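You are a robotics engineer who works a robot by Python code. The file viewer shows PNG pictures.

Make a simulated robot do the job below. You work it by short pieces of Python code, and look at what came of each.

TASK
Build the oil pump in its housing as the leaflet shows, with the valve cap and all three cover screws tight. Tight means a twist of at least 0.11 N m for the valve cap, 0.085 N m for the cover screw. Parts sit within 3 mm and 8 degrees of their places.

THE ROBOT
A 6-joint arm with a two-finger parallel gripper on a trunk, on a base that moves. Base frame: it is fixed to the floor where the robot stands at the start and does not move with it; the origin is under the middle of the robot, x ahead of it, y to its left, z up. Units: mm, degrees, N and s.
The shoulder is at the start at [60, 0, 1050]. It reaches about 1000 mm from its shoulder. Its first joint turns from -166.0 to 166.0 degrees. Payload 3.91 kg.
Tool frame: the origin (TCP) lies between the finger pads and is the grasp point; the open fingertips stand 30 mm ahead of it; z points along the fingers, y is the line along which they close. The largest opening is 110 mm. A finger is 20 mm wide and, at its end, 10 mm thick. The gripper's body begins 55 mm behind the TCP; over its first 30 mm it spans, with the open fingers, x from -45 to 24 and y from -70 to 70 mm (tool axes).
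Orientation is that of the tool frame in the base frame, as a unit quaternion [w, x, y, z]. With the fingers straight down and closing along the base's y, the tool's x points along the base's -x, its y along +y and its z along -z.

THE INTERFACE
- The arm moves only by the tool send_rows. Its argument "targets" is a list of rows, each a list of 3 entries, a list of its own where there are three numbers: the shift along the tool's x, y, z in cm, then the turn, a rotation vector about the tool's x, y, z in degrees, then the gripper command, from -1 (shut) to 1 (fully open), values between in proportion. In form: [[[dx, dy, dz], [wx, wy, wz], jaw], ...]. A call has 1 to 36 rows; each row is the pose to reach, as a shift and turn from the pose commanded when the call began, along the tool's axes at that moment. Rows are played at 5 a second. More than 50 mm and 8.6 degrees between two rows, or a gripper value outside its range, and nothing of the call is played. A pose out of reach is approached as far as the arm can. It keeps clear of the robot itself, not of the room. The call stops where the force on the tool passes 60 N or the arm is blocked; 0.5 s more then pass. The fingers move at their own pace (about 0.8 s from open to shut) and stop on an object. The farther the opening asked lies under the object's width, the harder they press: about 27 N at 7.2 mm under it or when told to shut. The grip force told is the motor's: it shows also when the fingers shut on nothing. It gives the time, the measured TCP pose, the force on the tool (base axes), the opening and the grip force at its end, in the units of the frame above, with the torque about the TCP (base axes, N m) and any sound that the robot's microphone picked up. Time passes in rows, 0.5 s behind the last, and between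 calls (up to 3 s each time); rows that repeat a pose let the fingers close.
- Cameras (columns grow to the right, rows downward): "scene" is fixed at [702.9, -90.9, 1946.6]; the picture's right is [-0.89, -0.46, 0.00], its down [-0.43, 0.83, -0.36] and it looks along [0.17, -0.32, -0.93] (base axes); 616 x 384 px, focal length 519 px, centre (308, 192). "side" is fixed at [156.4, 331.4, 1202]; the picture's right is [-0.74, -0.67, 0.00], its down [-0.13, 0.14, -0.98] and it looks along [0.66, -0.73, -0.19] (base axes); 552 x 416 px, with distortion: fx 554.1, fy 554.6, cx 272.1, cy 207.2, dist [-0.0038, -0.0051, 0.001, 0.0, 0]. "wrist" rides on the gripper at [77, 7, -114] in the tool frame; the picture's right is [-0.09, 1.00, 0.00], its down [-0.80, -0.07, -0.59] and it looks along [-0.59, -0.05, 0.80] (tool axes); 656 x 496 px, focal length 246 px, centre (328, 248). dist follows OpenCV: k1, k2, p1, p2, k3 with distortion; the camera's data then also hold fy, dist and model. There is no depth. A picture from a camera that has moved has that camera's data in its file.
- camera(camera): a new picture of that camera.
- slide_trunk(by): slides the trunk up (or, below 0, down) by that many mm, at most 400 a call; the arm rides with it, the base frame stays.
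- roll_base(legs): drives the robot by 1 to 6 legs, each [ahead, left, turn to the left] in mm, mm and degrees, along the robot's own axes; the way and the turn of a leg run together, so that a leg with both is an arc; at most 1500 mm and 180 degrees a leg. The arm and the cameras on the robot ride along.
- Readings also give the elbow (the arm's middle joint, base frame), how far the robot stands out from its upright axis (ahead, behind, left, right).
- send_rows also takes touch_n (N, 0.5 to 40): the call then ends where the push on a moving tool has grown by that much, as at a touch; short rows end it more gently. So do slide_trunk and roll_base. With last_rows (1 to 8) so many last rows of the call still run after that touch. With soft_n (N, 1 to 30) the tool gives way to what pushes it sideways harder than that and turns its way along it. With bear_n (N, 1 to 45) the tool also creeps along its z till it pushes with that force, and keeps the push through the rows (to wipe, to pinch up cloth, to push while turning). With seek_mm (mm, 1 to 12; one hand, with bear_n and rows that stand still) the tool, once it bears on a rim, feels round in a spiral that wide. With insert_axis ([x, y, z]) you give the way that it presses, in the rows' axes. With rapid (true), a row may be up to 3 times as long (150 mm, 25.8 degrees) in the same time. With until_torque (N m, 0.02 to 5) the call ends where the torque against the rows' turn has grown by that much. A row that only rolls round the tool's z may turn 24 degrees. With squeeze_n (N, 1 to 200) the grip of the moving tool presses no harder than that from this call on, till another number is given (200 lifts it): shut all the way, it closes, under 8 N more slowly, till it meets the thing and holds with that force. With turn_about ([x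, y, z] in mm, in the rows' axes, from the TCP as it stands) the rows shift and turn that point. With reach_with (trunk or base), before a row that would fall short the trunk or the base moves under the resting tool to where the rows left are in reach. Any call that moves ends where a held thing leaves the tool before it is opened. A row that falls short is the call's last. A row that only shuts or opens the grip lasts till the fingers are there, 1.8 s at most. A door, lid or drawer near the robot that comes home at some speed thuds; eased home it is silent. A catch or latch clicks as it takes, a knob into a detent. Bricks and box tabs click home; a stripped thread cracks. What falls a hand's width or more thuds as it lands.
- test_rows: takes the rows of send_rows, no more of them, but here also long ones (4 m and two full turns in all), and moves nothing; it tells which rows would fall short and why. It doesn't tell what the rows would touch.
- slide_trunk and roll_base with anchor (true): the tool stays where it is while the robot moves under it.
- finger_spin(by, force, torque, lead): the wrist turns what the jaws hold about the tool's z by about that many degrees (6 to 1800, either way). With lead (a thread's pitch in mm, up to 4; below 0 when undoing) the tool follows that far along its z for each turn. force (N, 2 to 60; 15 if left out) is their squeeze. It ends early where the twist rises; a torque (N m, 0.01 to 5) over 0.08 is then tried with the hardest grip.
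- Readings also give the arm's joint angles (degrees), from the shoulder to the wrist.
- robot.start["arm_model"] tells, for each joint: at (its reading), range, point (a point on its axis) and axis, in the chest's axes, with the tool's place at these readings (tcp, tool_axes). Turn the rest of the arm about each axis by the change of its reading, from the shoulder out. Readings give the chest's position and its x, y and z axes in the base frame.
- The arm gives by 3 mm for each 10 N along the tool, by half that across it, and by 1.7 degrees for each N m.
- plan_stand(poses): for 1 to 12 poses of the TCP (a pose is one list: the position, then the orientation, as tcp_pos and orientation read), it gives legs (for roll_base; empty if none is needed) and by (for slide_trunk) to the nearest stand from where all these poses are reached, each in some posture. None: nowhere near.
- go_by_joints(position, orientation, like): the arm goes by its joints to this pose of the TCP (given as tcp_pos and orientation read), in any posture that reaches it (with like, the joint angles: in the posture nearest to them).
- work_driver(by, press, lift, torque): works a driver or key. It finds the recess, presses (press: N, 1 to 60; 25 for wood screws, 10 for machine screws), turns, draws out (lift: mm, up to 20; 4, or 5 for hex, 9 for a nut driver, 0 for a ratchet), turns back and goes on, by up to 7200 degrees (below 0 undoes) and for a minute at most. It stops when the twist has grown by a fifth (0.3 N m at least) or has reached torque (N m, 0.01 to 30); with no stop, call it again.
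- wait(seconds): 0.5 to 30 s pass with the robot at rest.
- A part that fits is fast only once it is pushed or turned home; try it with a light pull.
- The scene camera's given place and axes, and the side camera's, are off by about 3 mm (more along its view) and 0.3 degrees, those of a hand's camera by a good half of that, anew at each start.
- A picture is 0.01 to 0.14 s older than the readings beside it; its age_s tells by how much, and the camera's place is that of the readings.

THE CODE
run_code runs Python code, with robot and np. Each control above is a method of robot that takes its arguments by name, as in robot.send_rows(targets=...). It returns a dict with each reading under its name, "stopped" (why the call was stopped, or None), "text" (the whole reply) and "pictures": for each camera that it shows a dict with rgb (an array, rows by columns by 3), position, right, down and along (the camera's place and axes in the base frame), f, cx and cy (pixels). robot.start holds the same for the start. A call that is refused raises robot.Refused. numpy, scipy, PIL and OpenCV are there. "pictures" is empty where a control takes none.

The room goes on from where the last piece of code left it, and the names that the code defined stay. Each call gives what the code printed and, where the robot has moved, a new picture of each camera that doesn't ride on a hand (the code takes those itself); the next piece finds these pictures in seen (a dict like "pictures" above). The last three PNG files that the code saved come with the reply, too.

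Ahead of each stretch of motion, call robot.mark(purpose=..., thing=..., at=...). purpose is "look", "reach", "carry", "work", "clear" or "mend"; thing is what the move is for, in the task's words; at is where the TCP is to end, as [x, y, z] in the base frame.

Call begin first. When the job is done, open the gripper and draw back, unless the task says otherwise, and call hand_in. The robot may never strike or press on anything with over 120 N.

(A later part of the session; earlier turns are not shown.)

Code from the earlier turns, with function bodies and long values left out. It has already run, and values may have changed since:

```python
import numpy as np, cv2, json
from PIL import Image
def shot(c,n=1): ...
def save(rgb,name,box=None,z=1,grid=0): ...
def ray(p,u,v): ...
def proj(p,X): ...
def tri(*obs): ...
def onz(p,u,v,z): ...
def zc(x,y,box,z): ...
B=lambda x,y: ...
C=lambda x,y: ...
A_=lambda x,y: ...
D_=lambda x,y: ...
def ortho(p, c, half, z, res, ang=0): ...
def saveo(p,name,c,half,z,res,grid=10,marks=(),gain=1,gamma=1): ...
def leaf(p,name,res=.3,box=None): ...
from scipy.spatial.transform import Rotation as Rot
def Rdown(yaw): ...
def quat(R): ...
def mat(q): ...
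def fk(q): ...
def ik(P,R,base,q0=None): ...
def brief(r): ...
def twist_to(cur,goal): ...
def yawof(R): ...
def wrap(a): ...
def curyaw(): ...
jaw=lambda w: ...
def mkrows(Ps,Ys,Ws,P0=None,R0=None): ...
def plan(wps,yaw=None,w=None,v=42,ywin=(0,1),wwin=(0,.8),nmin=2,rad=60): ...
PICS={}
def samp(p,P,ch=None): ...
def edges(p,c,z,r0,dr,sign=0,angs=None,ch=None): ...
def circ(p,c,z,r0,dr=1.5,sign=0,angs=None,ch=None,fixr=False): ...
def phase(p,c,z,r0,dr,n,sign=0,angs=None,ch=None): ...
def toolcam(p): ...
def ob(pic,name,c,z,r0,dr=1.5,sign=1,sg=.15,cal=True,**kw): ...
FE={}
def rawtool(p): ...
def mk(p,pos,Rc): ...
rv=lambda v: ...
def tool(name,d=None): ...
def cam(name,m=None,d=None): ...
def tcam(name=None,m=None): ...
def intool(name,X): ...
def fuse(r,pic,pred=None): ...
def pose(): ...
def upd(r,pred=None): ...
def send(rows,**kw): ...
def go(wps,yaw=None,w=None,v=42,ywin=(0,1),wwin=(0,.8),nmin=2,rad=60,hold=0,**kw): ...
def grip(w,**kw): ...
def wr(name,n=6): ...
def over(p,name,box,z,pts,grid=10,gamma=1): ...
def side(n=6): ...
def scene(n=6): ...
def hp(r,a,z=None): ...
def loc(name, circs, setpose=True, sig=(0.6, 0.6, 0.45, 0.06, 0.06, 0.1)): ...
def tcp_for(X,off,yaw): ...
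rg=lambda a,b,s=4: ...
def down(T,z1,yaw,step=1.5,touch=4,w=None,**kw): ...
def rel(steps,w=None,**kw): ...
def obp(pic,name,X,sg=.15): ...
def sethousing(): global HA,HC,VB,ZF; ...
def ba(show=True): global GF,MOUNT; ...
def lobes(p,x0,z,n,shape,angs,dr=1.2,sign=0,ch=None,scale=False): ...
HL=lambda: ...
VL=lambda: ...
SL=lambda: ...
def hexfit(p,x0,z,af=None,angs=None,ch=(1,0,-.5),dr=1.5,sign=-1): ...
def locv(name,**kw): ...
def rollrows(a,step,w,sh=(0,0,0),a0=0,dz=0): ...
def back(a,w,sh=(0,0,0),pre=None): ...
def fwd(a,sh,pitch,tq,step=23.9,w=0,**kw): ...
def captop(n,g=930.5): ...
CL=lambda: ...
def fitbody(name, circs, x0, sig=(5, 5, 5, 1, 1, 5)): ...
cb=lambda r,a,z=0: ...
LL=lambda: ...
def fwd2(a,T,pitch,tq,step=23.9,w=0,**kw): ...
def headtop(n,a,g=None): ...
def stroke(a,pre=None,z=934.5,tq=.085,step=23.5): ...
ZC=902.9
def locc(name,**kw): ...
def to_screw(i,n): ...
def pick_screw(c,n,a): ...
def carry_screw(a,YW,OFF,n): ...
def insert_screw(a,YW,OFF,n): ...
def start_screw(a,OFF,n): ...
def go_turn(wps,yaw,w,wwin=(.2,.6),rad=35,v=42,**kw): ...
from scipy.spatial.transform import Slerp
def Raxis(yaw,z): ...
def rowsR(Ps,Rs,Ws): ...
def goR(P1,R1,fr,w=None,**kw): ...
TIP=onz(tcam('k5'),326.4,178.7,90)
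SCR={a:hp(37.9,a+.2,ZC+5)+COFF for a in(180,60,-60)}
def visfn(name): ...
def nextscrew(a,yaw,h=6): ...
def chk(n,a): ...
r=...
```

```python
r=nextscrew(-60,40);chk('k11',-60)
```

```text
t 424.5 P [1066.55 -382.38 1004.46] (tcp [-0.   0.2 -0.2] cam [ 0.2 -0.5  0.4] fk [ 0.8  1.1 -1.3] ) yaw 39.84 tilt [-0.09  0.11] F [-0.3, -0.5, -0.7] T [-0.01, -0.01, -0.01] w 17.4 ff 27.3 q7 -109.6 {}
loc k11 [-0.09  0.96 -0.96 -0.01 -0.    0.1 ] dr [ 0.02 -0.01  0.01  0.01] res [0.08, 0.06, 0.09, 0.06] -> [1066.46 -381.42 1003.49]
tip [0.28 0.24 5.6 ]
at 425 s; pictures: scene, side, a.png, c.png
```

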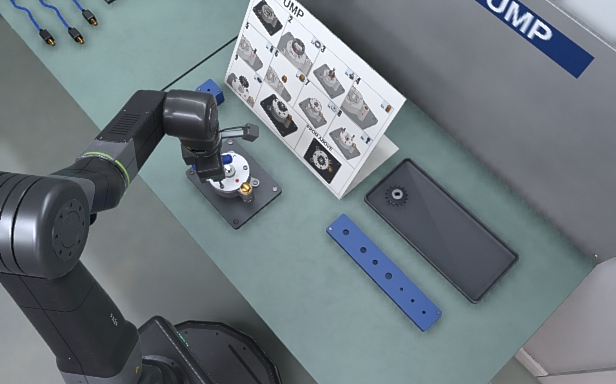

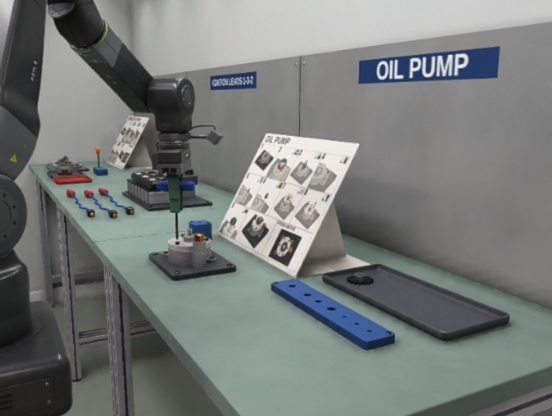

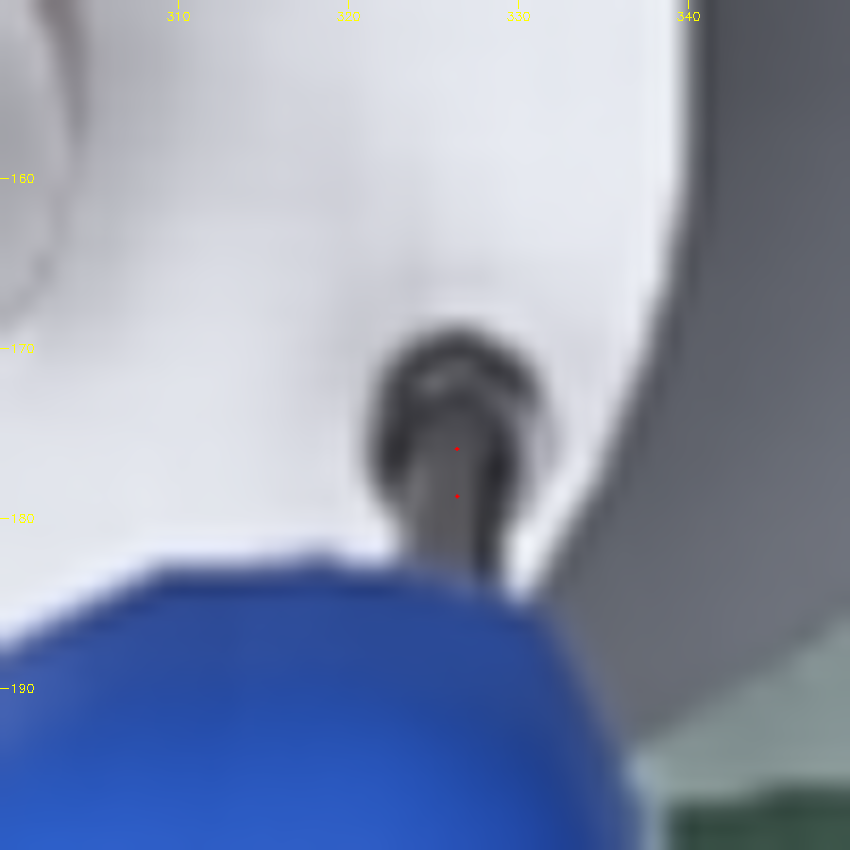

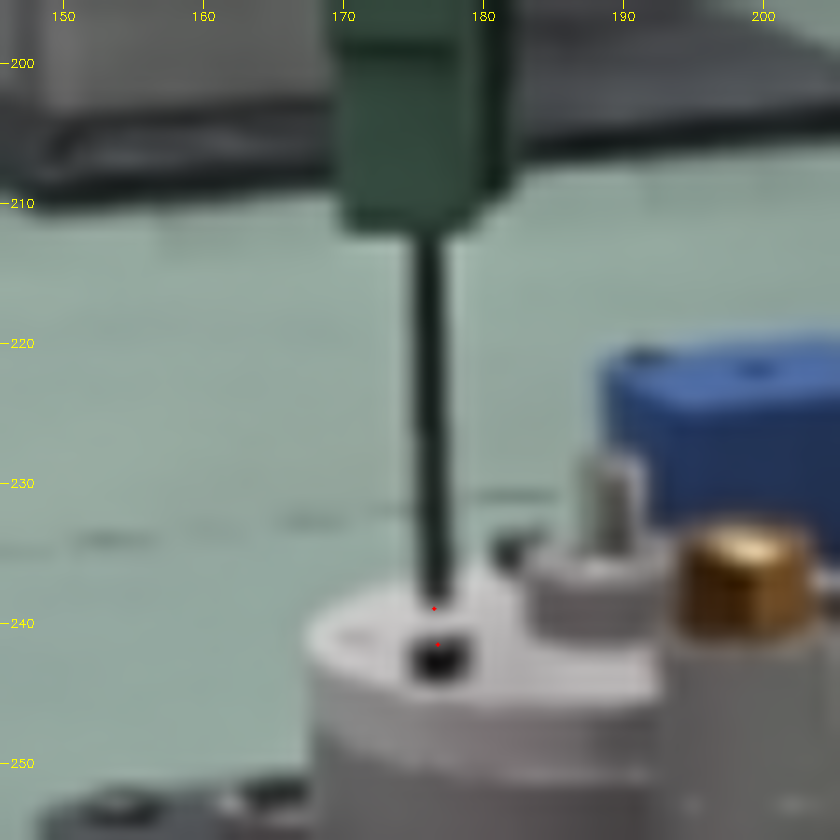

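```python
robot.mark(purpose='work',thing='cover screw',at=(pose()[0]-[0,0,8]).round(1).tolist())
r=robot.work_driver(by=720,press=10,lift=5,torque=0.17);upd(r);print(r['text'][-160:]);chk('k12',-60)
```

```text
t 443.7 P [1067.5  -380.3   996.11] (tcp [ 0.4 -0.3  0.1] cam [-0.5  0.4 -0.1] fk [ 1.1  1.1 -0.4] ) yaw -13.46 tilt [-0.94 -0.52] F [-0.3, -0.2, 1.6] T [-0.02, 0.03, -0.01] w 17.4 ff 27.7 q7 -54.9 {'stopped': 'the twist has grown', 'turned': 4.0}
n: [996.6, 113.1, 1049.1]
chest axes: [[-0.3562, -0.9344, -0.0005], [0.9344, -0.3562, -0.0009], [0.0006, -0.0008, 1.0]]
turned: 4.0
stopped: the twist has grown
loc k12 [-0.35  0.53 -0.5   0.01  0.01 -0.01] dr [-0.    0.01] res [0.05, 0.07] -> [1067.15 -379.77  995.61]
tip [ 0.17  0.46 -2.29]
at 444 s; pictures: scene, side, a.png, c.png
```

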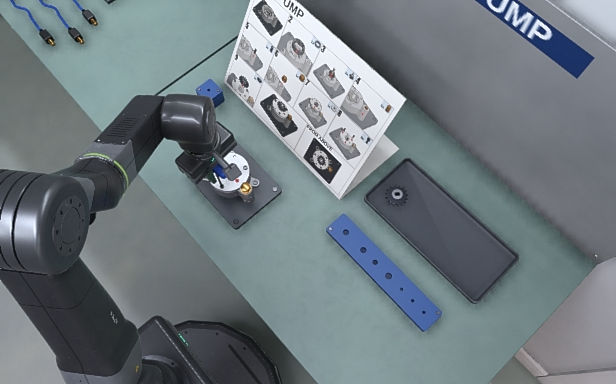

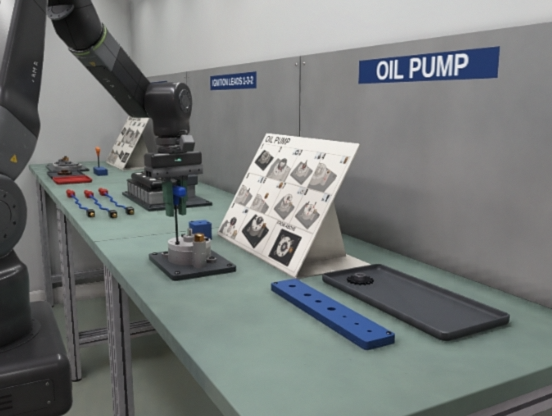

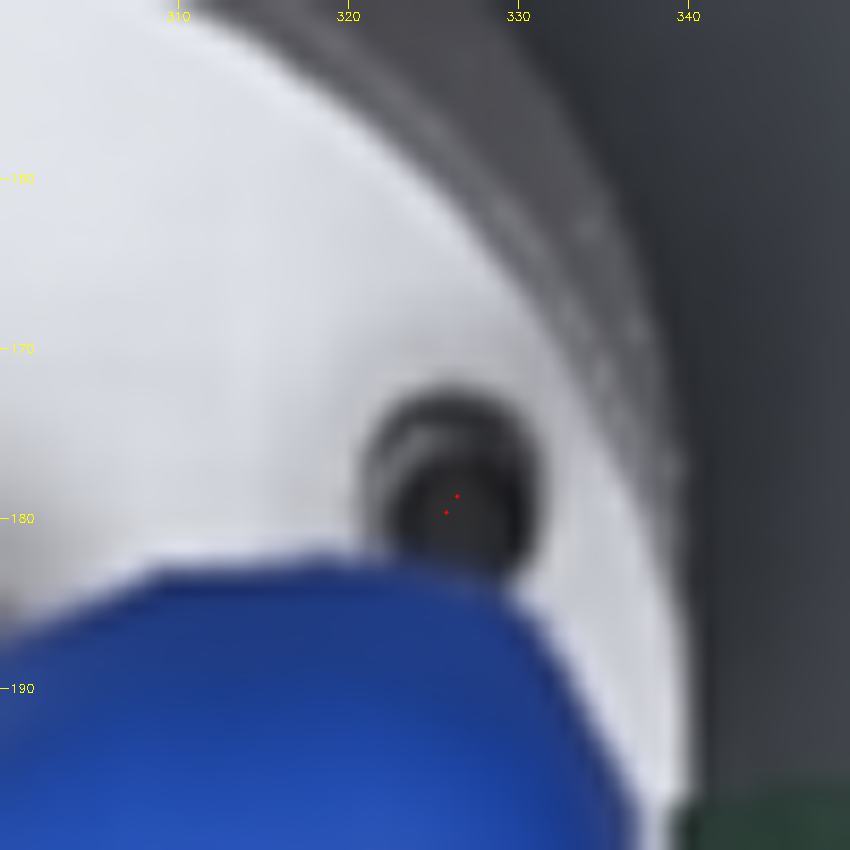

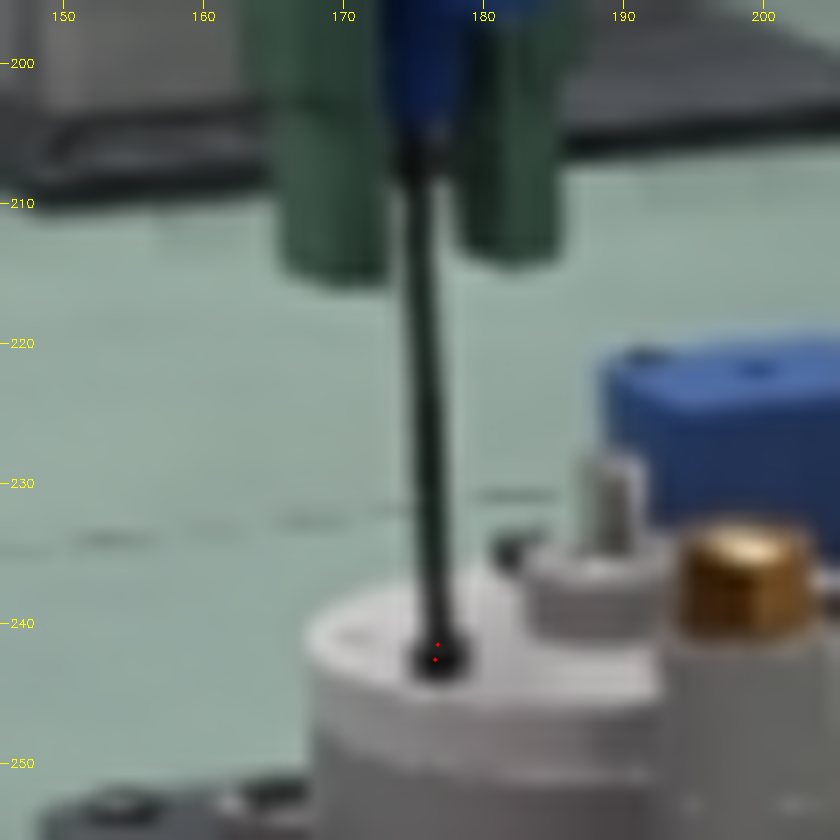

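```python
r=send(rollrows(24,1.2,0),turn_about=TIP.tolist(),until_torque=0.16)
if r['stopped'] and r['ft_torque'][2]<.13: r=send([[[0,0,0],[0,0,a],-1] for a in(.5,1,1)],turn_about=TIP.tolist())
```

```text
t 445.5 P [1067.14 -380.7   996.21] (tcp [ 0.7 -0.3  0.1] cam [-0.9  0.4 -0.1] fk [ 1.1  0.6 -0.7] ) yaw -19.73 tilt [-0.91 -0.23] F [-0.3, 0.5, -0.9] T [0.0, 0.01, 0.05] w 17.4 ff 26.3 q7 -48.8 {'stopped': 'stopped in row 7: the torque grew by the amount asked; the commanded pose is now the measured one', 'stopped in row 7': 'the torque grew by the amount asked; the commanded pose is now the measured one'}
t 446.2 P [1067.12 -380.52  996.27] (tcp [0.5 0.4 0. ] cam [-0.7 -0.1  0.1] fk [ 1.3  0.5 -0.4] ) yaw -20.62 tilt [-0.94 -0.13] F [-0.6, 0.7, -1.5] T [0.03, -0.02, 0.23] w 17.4 ff 27.4 q7 -48.0 {}
at 446 s; pictures: scene, side
```

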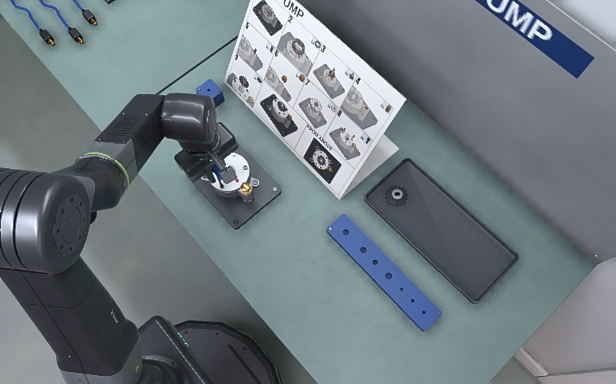

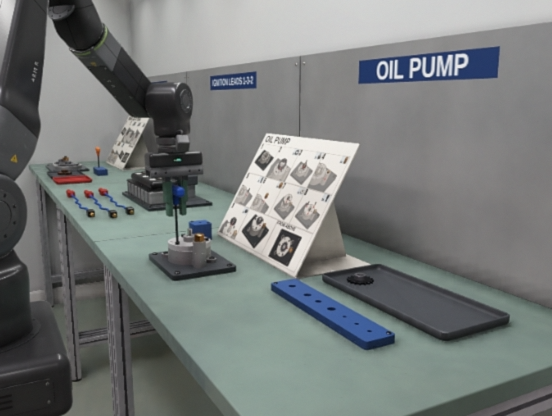

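```python
H=np.array([1225.7,-580.2,894.8]);T=tcp_for(H+[0,0,16],TIP,-12)
robot.mark(purpose='carry',thing='hex key',at=[round(T[0],1),round(T[1],1),945.5])
P0,R0=pose();R1=R0@rv([0,0,-3]);X0=P0+R0@TIP;X1=H+[0,0,16]
Xs=[X0,X0+[0,0,3],X0+[0,0,12]];Rs=[R1]*3;sl=Slerp([0,1],Rot.from_matrix([R1,Rdown(-12)]))
for f,z in zip([.03,.13,.28,.45,.62,.78,.9,.97,1],[935,946,949,947,942,934,925,916,X1[2]]):
    X=X0+(X1-X0)*f;X[2]=z;Xs.append(X);Rs.append(sl(f).as_matrix())
r=send(rowsR([X-R@TIP for X,R in zip(Xs,Rs)],Rs,[0]*len(Xs)))
q=wr('k13',10);P,R=pose();over(q,'a.png',(295,140,355,200),15,[H,P+R@TIP])
sd=side(12);u,v=proj(sd,H).astype(int);over(sd,'c.png',(u-30,v-45,u+30,v+15),14,[H,P+R@TIP])
```

```text
t 449.1 P [1223.67 -582.52 1000.11] (tcp [-0.1 -0.3 -0. ] cam [0.1 0.4 0. ] fk [-0.1  1.4 -0.5] ) yaw -12.26 tilt [0.08 0.01] F [-0.2, -0.2, -0.8] T [0.02, -0.01, -0.01] w 17.4 ff 26.8 q7 -51.1 {}
at 449 s; pictures: scene, side, a.png, c.png
```

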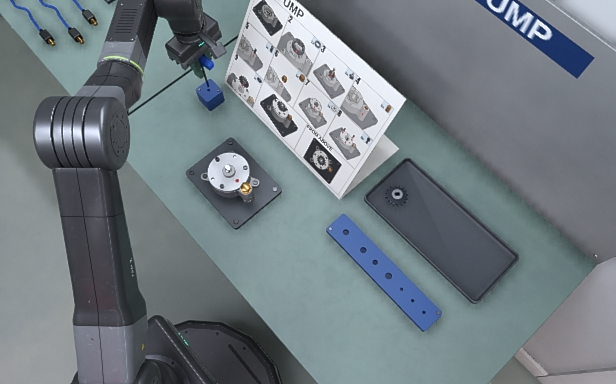

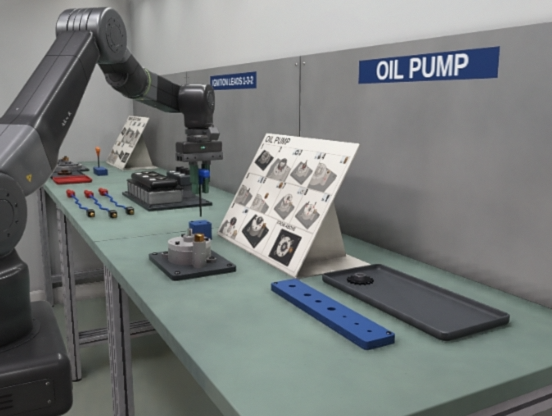

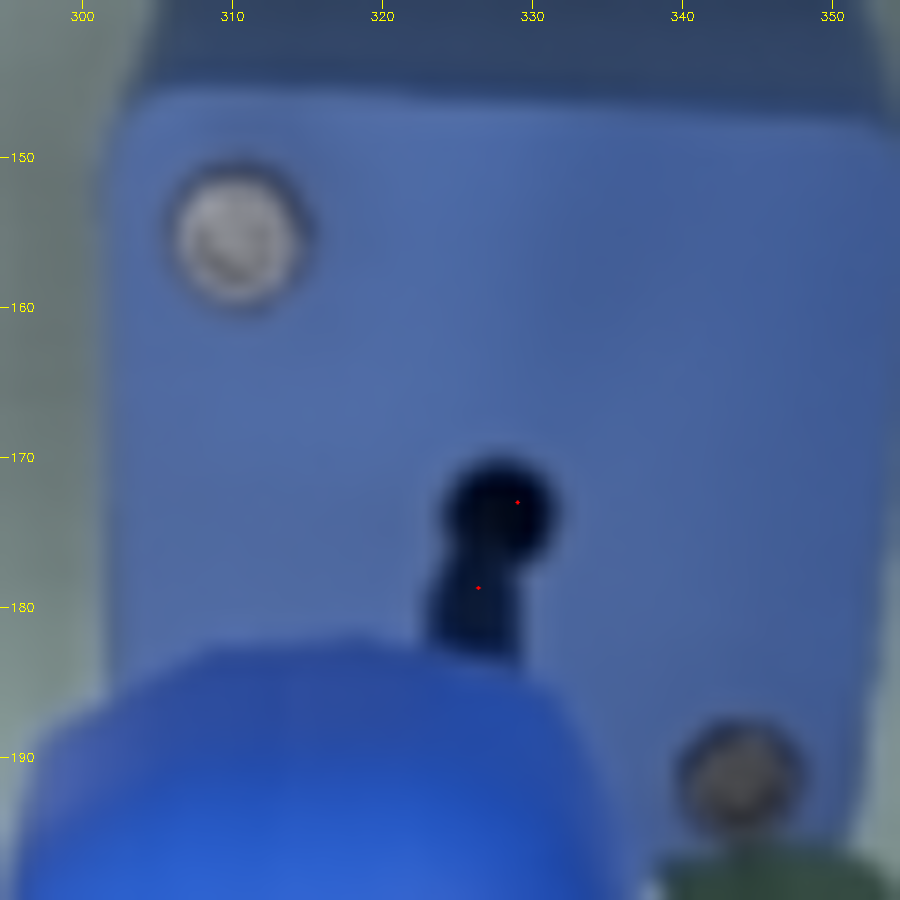

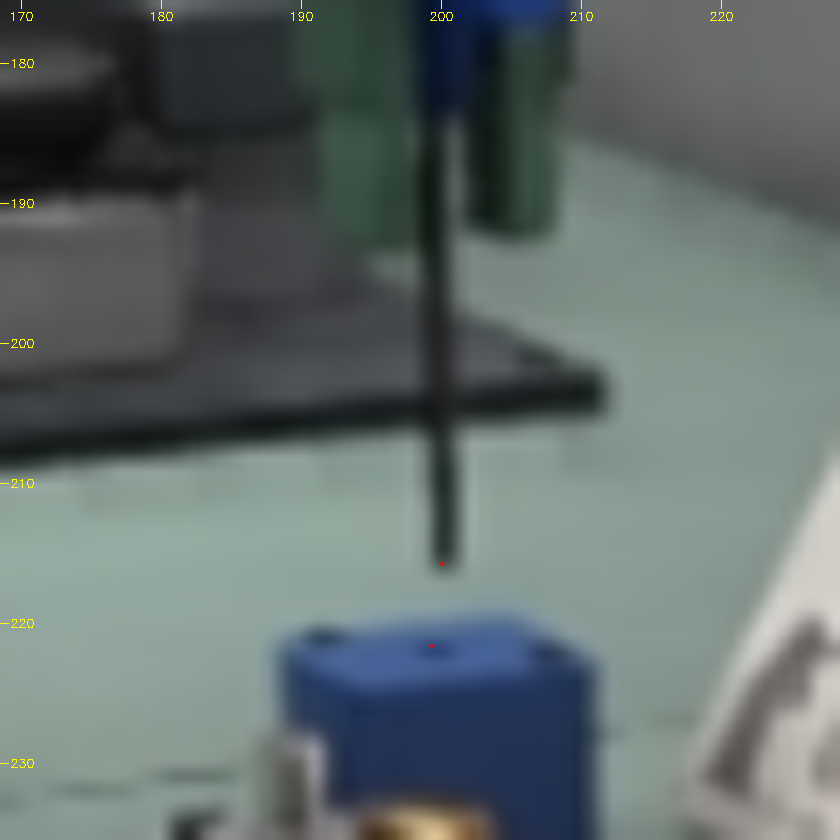

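```python
TIP=np.array([-.58,.2,90.])
q=cam('k13');c=circ(q,onz(q,327.8,173.7,894.8),894.8,3.2,1,1,rg(50,280,10));H=np.r_[c[:2],894.8];print(c)
def lm(q,g):
    a=ortho(q,g,7,895.5,.2).astype(float);b=(a[...,2]-a[...,0])/(a.sum(-1)+1);m=np.clip((np.median(b[0])*.75-b)/(np.median(b[0])*.5),0,1);yy,xx=np.mgrid[:m.shape[0],:m.shape[1]]
    return np.array([g[0]-7+((m*xx).sum()/m.sum()+.5)*.2,g[1]+7-((m*yy).sum()/m.sum()+.5)*.2,895.5])
L0=lm(q,onz(q,310.3,155.5,895.5));print(L0)
r=goR(tcp_for(H+[0,0,3],TIP,-12),Rdown(-12),[.55,.9,1])
q=wr('k14',8);L1=lm(q,L0);H=H+L1-L0;P,R=pose();e=P+R@TIP-H;print('shift',L1-L0,'err',e)
over(q,'a.png',(295,140,355,200),15,[H,P+R@TIP])
if np.hypot(*e[:2])<1.5:
    T=tcp_for(H+[0,0,2],TIP,-12);zs=[T[2]-d for d in(0,1.5,3,4.5,7,11,16,21,26,31,35,38,40,41.3,42.5,43.5)]
    r=send(mkrows([(T[0],T[1],z) for z in zs],[-12]*len(zs),[0]*len(zs)),touch_n=4)
    P,R=pose();print('tip',P+R@TIP-H);sd=side(12);u,v=proj(sd,H).astype(int);over(sd,'c.png',(u-30,v-45,u+30,v+15),14,[H,P+R@TIP])
```

```text
[1226.21 -581.48    3.24    0.06]
[1205.69222648 -591.42318719  895.5       ]
t 450.2 P [1225.69 -581.46  987.89] (tcp [ 0.5 -0.2 -0.2] cam [-0.5  0.5  0.5] fk [0.5 0.4 1.1] ) yaw -11.87 tilt [0.02 0.03] F [0.0, -0.2, -0.6] T [-0.01, 0.0, 0.02] w 17.4 ff 27.0 q7 -51.3 {}
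shift [-1.01938042  0.26571473  0.        ] err [ 1.14228002 -0.11332448  3.09377549]
t 453.6 P [1224.9  -580.99  944.19] (tcp [ 0.6  0.5 -0.3] cam [-0.8 -0.6  0.4] fk [-0.1  0.1  0.3] ) yaw -11.75 tilt [0.09 0.09] F [0.3, 0.0, 1.3] T [-0.03, 0.0, -0.02] w 17.4 ff 27.0 q7 -51.4 {}
tip [  0.46651038   0.44500693 -40.60525568]
at 454 s; pictures: scene, side, a.png, c.png
```

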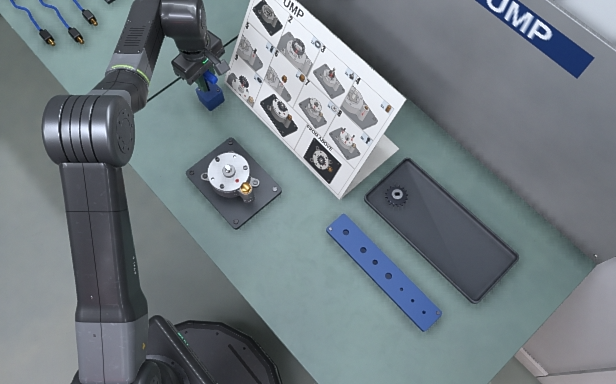

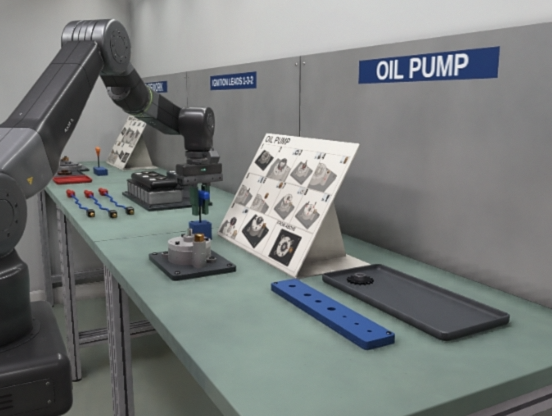

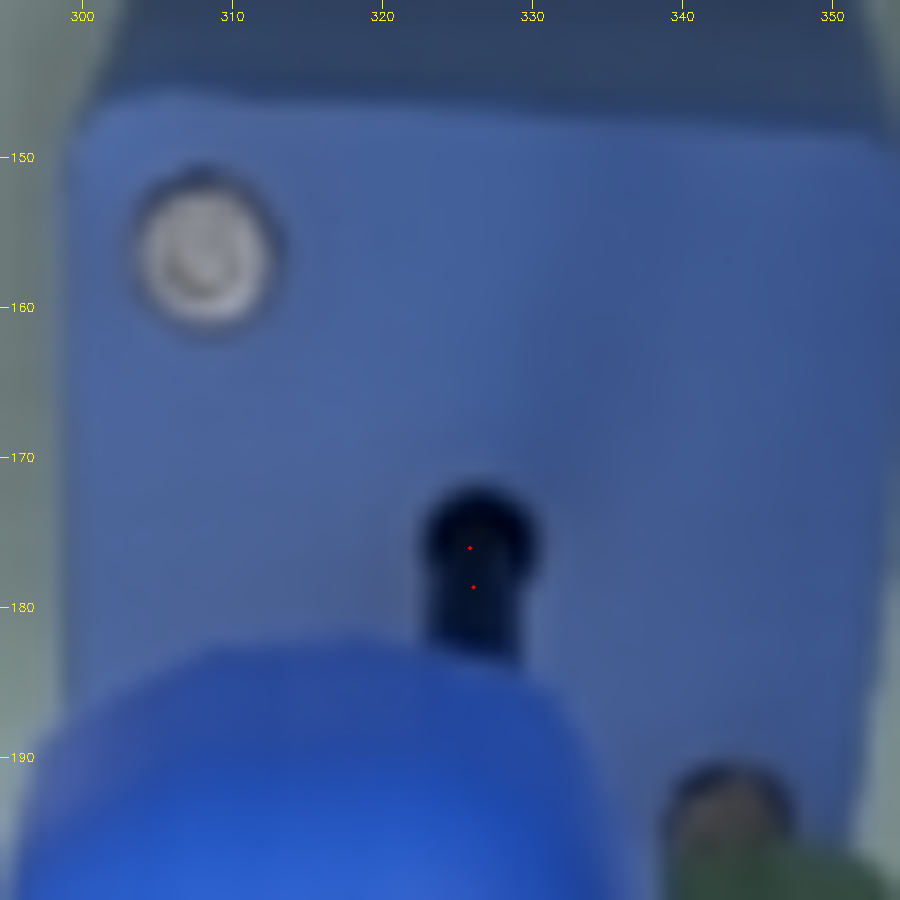

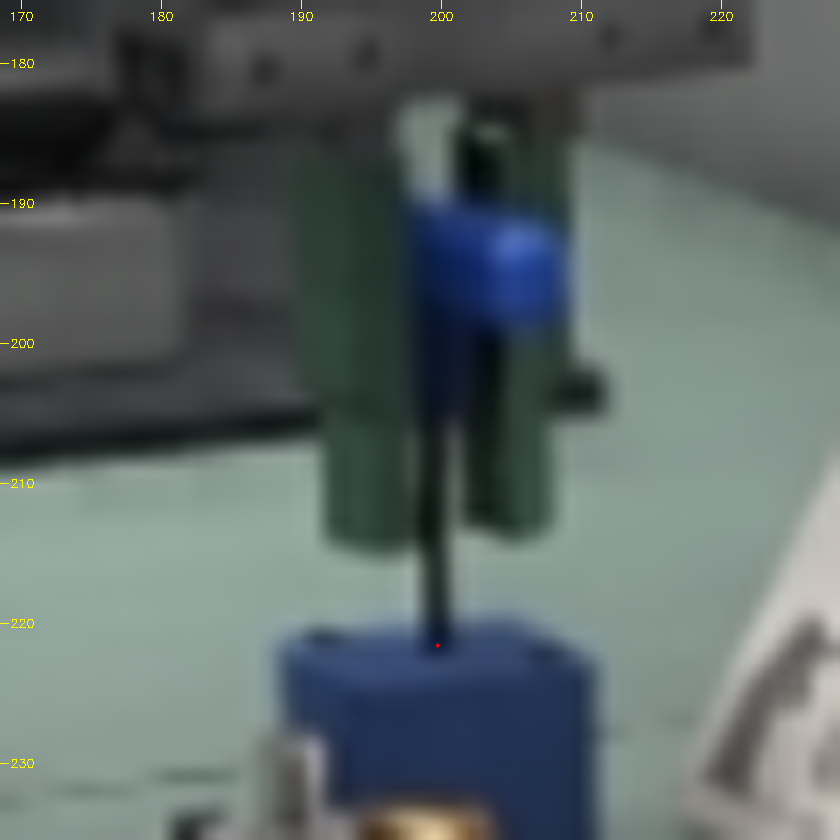

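```python
SP=FE['sp'];L=[]
for n in PICS:
    if n in('SC','SD'):continue
    q=cam(n);u,v=proj(q,SP)
    if 15<u<640 and 15<v<250 and (SP-q['position'])@q['along']>0: L.append((round(float(np.linalg.norm(SP-q['position']))),n,int(u),int(v)))
L.sort();print(L[:20])
def lab(a,t): cv2.putText(a,t,(40,50),0,.7,(255,0,0),2);return a
ims=[lab(saveo(cam(n),None,SP,(16,16),SP[2],.1,grid=5,gamma=.7),n) for _,n,_,_ in L[:5]]+[lab(saveo(scene(16),None,SP,(16,16),SP[2],.1,grid=5,gamma=.7),'scene')]
Image.fromarray(np.vstack([np.hstack(ims[:3]),np.hstack(ims[3:6])])).save('a.png')
SH=hp(3,0,930)
ims=[lab(saveo(cam(n),None,SH,(10,10),930,.0625,grid=5,marks=[(*SH[:2],6)]),n) for n in('k6','k7','k8','k11','s1h','s3z')]
Image.fromarray(np.vstack([np.hstack(ims[:3]),np.hstack(ims[3:6])])).save('b.png')
```

```text
[(200, 'pl2', 595, 125), (217, 'sp1', 589, 41), (219, 'pl1', 558, 116), (220, 'sp3', 583, 35), (222, 'pl3', 552, 115), (233, 'cv4', 454, 248), (283, 's1a', 37, 203), (284, 'ir3', 446, 245), (285, 'ir1', 446, 247), (285, 'or3', 524, 132), (287, 's1c', 46, 202), (308, 's2a', 27, 229)]
at 454 s; pictures: a.png, b.png
```

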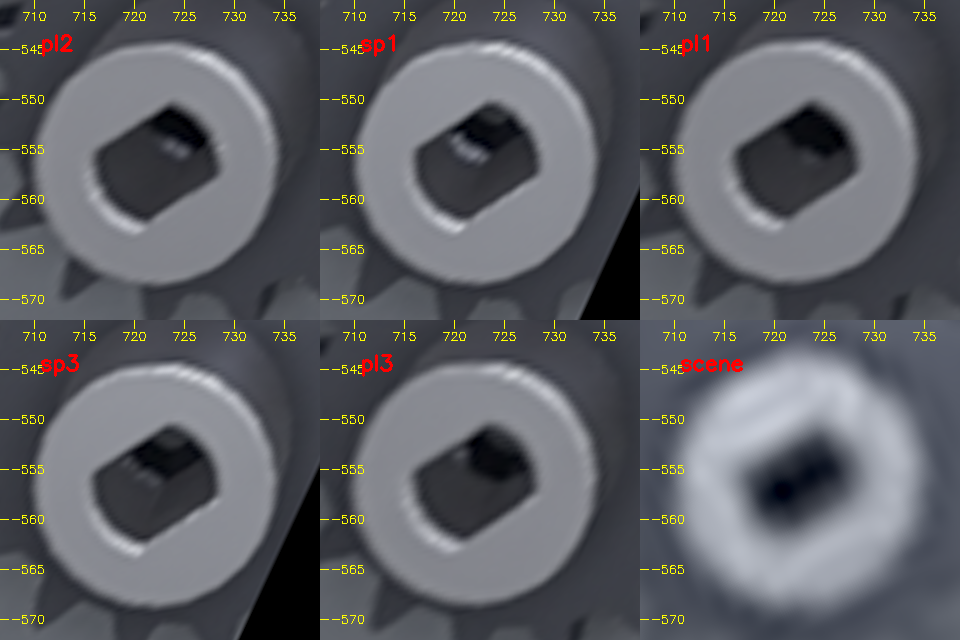

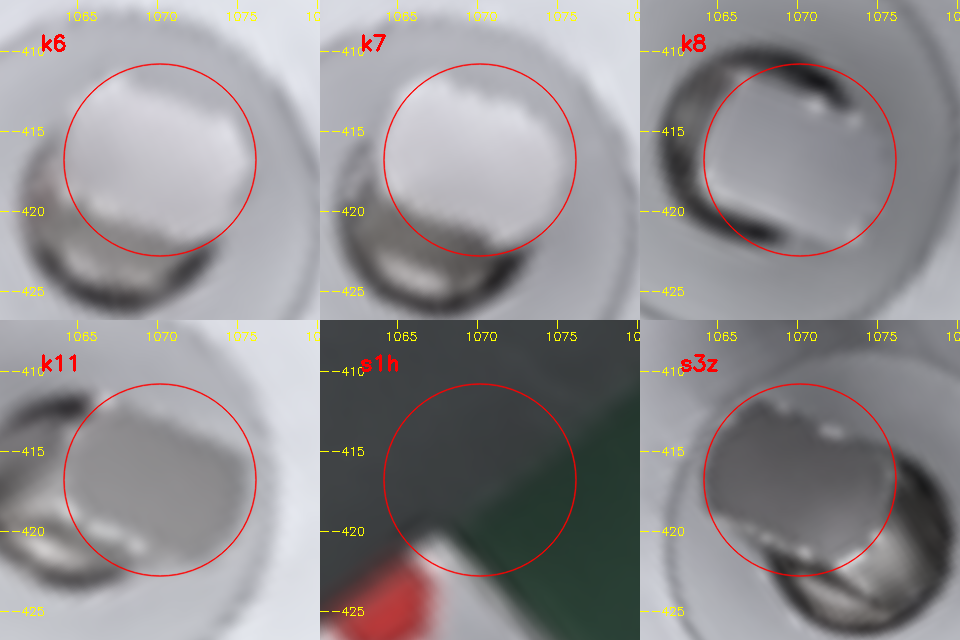

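```python
sc=scene(6);sd=side(6)
A=tri((sc,406,101),(sd,358.5,143.3));B=tri((sc,341,197),(sd,298,277));print(A,B)
def sf(X):return np.array([(X[0]-830)*.938-(X[1]+492)*.347,(X[0]-830)*.347+(X[1]+492)*.938,X[2]]).round(0)
def fs(s,f,z):return np.array([830+s*.938+f*.347,-492-s*.347+f*.938,z])
print(sf(A[0]),sf(B[0]),sf(SP),sf(pose()[0]))
over(sc,'a.png',(320,80,460,230),6,[A[0],B[0],SP])
over(sd,'b.png',(280,130,420,300),5,[A[0],B[0],SP])
q=cam('pl2');u,v=proj(q,SP).astype(int);over(q,'c.png',(u-60,v-60,min(u+60,656),v+60),8,[SP]+[SP+[12*np.cos(np.radians(a)),12*np.sin(np.radians(a)),dz] for a in (20,55,90) for dz in(0,-9)],gamma=.6)
```

```text
(array([ 778.2, -625.4, 1115.9]), [0.5, 0.5]) (array([ 830.8, -497.4,  852.4]), [0.9, 0.9])
[  -2. -143. 1116.] [  3.  -5. 852.] [-79. -97. 867.] [401.  54. 944.]
at 454 s; pictures: a.png, b.png, c.png
```

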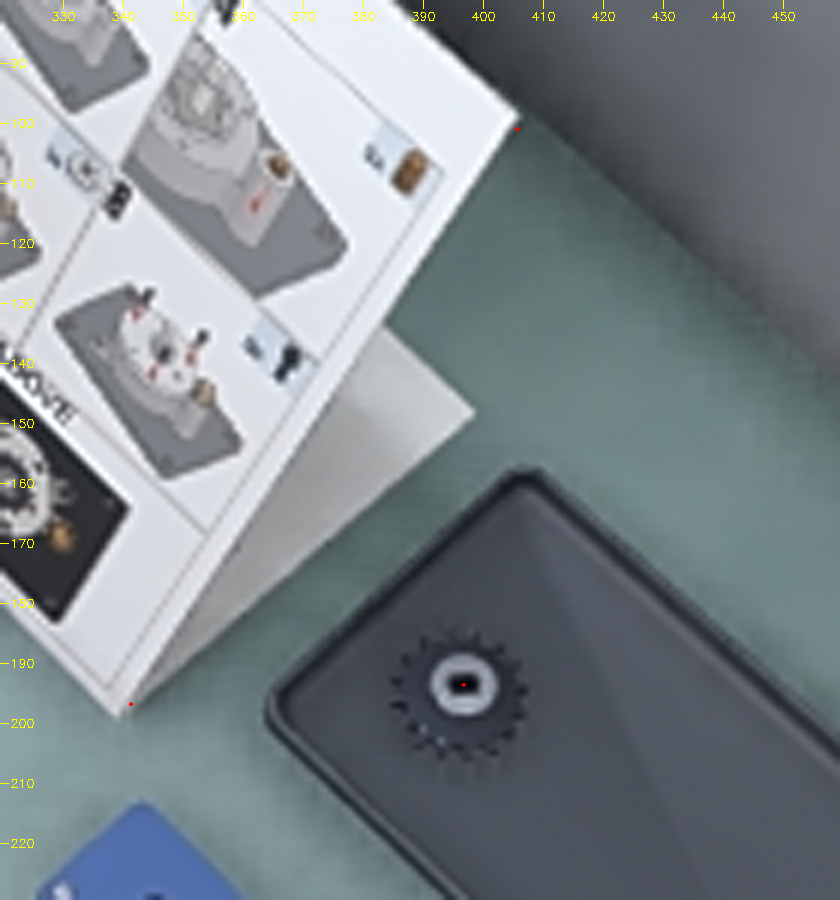

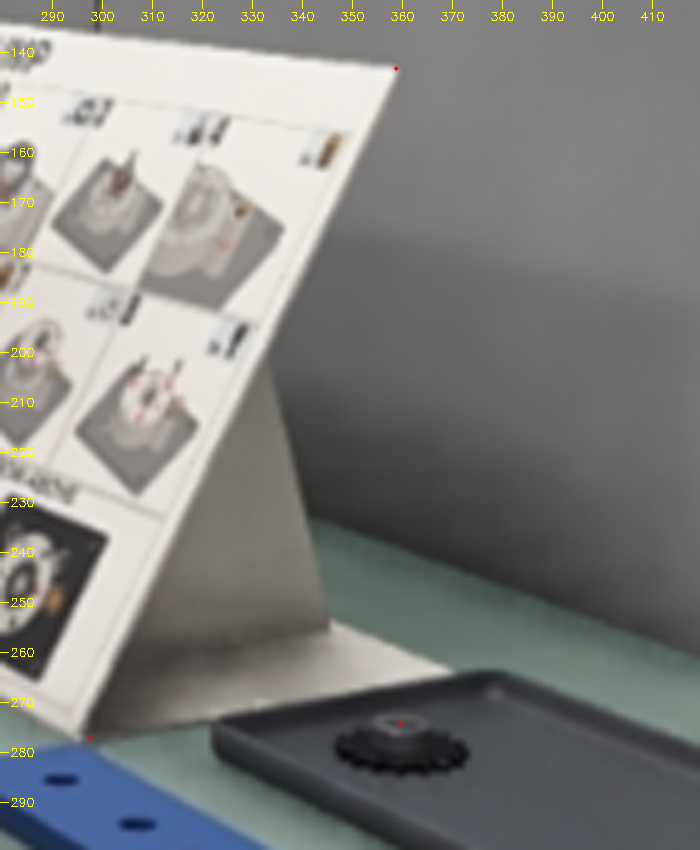

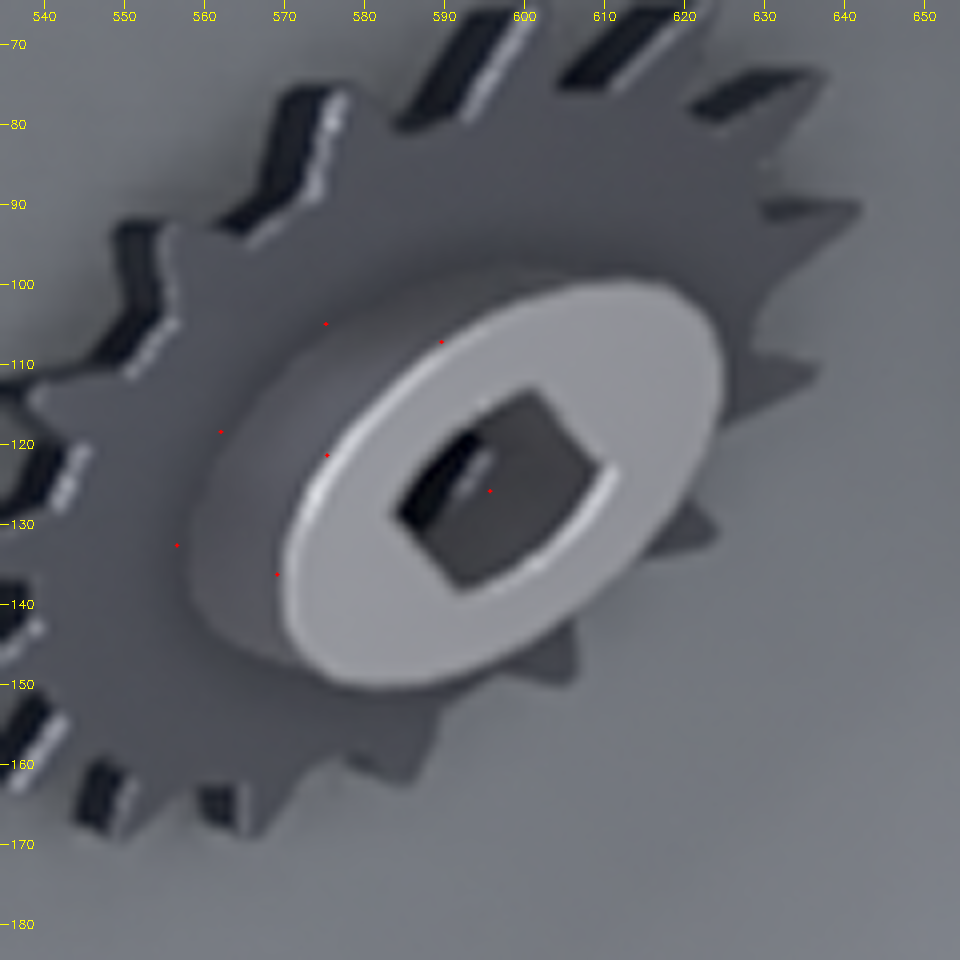

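```python
P0=pose()[0];SP=np.array([722.1,-556.4,867.3])
robot.mark(purpose='clear',thing='hex key',at=[round(P0[0],1),round(P0[1],1),1030])
r=rel([(0,0,0),(0,0,-8),(0,0,-30),(0,0,-58),(0,0,-80)],w=42);KEYIN=False
robot.mark(purpose='reach',thing='sprocket',at=[722.1,-556.4,889.3])
r=go([fs(300,48,1032),fs(-66,48,990),[SP[0],SP[1],958],[SP[0],SP[1],912]],yaw=-20,w=42,v=44)
q=wr('g1',8);c=circ(q,SP,SP[2],12,2.5,-1,rg(0,360,6));print(c)
saveo(q,'a.png',SP,(32,32),SP[2],.07,grid=5,marks=[c[:3]],gamma=.8)
```

```text
t 456.3 P [1224.  -578.1 1024.2] (tcp [ 0.1 -0.2  0.3] cam [-0.1  0.3 -0.4] fk [ 0.9 -0.2  0. ] ) yaw -12.21 tilt [0.05 0.12] F [-0.3, -0.6, 0.4] T [-0.05, -0.04, 0.0] w 42.3 ff 0.1 q7 -50.9 {}
t 460.8 P [ 722.68 -559.43  911.7 ] (tcp [-0.3 -0.1 -0.6] cam [0.4 0.1 0.8] fk [0.4 0.1 2.1] ) yaw -19.88 tilt [-0.13 -0.18] F [0.1, -0.2, 0.0] T [-0.03, 0.02, 0.03] w 42.3 ff 0.0 q7 -86.5 {}
[ 721.73 -555.59   11.86    0.06]
at 461 s; pictures: scene, side, a.png
```

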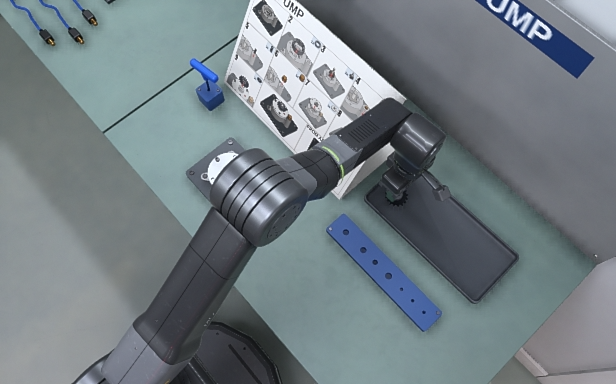

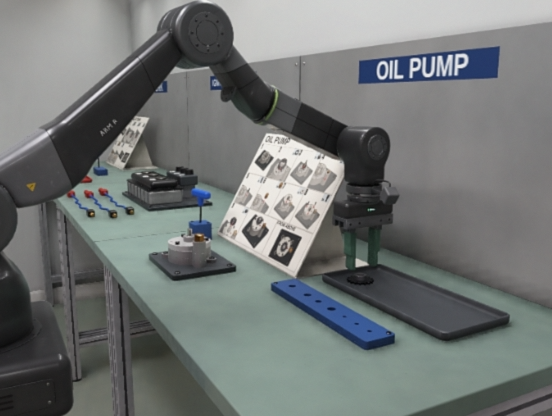

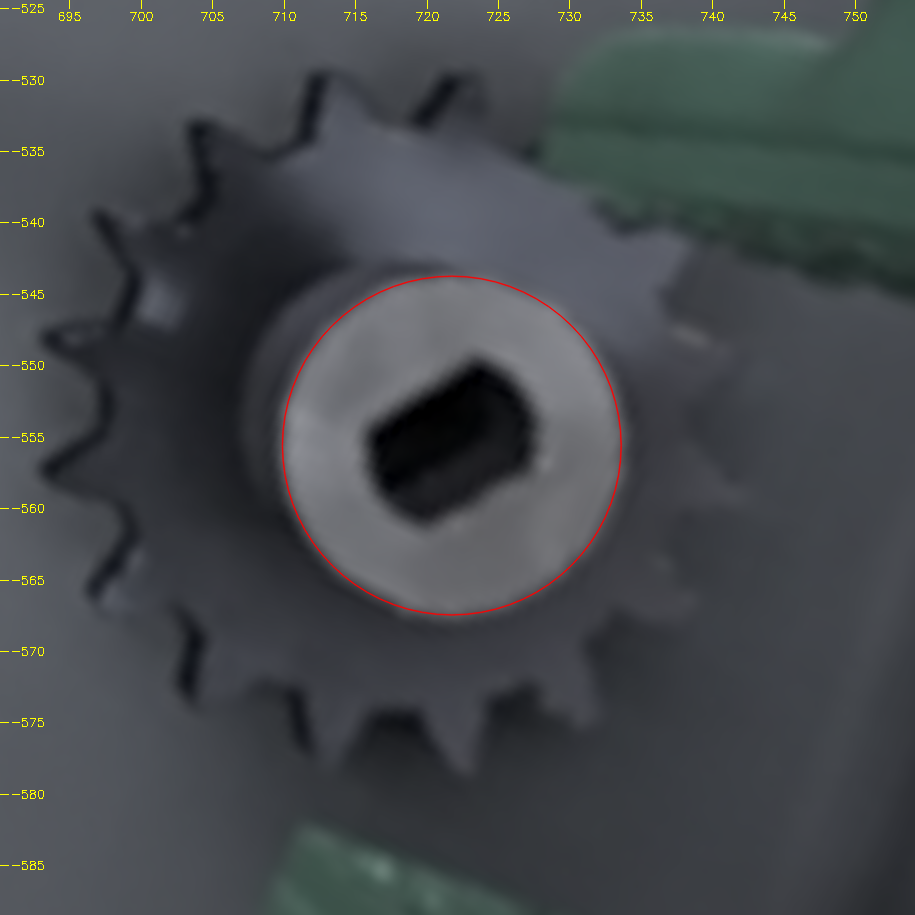

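```python
C=c[:2].copy();P0=pose()[0]
Ps=[np.r_[P0[:2]+(C-P0[:2])*f,z] for f,z in[(.5,907),(1,902),(1,897),(1,893),(1,890.5),(1,889.3)]]
r=send(mkrows(Ps,[-20]*6,[40,37,34,34,34,34]),touch_n=4)
q=wr('g2',8);c=circ(q,C,SP[2],11.9,2,-1,rg(0,360,6));print(c,intool('g2',np.r_[c[:2],SP[2]]))
saveo(q,'a.png',SP,(32,32),SP[2],.07,grid=5,marks=[c[:3]],gamma=.8)
sd=side(12);u,v=proj(sd,SP).astype(int);over(sd,'c.png',(u-30,v-40,u+30,v+20),14,[SP],gamma=.7)
```

```text
t 462.5 P [ 721.77 -557.2   890.3 ] (tcp [-0.2 -0.6  0.4] cam [ 0.2  0.8 -0.5] fk [0.9 1.1 0.4] ) yaw -19.92 tilt [-0.05  0.  ] F [0.3, 0.3, -0.9] T [-0.02, 0.0, 0.0] w 34.4 ff 0.1 q7 -86.7 {}
[ 721.98 -556.98   12.03    0.09] [-0.13984313  0.28418345 23.00327789]
at 463 s; pictures: scene, side, a.png, c.png
```

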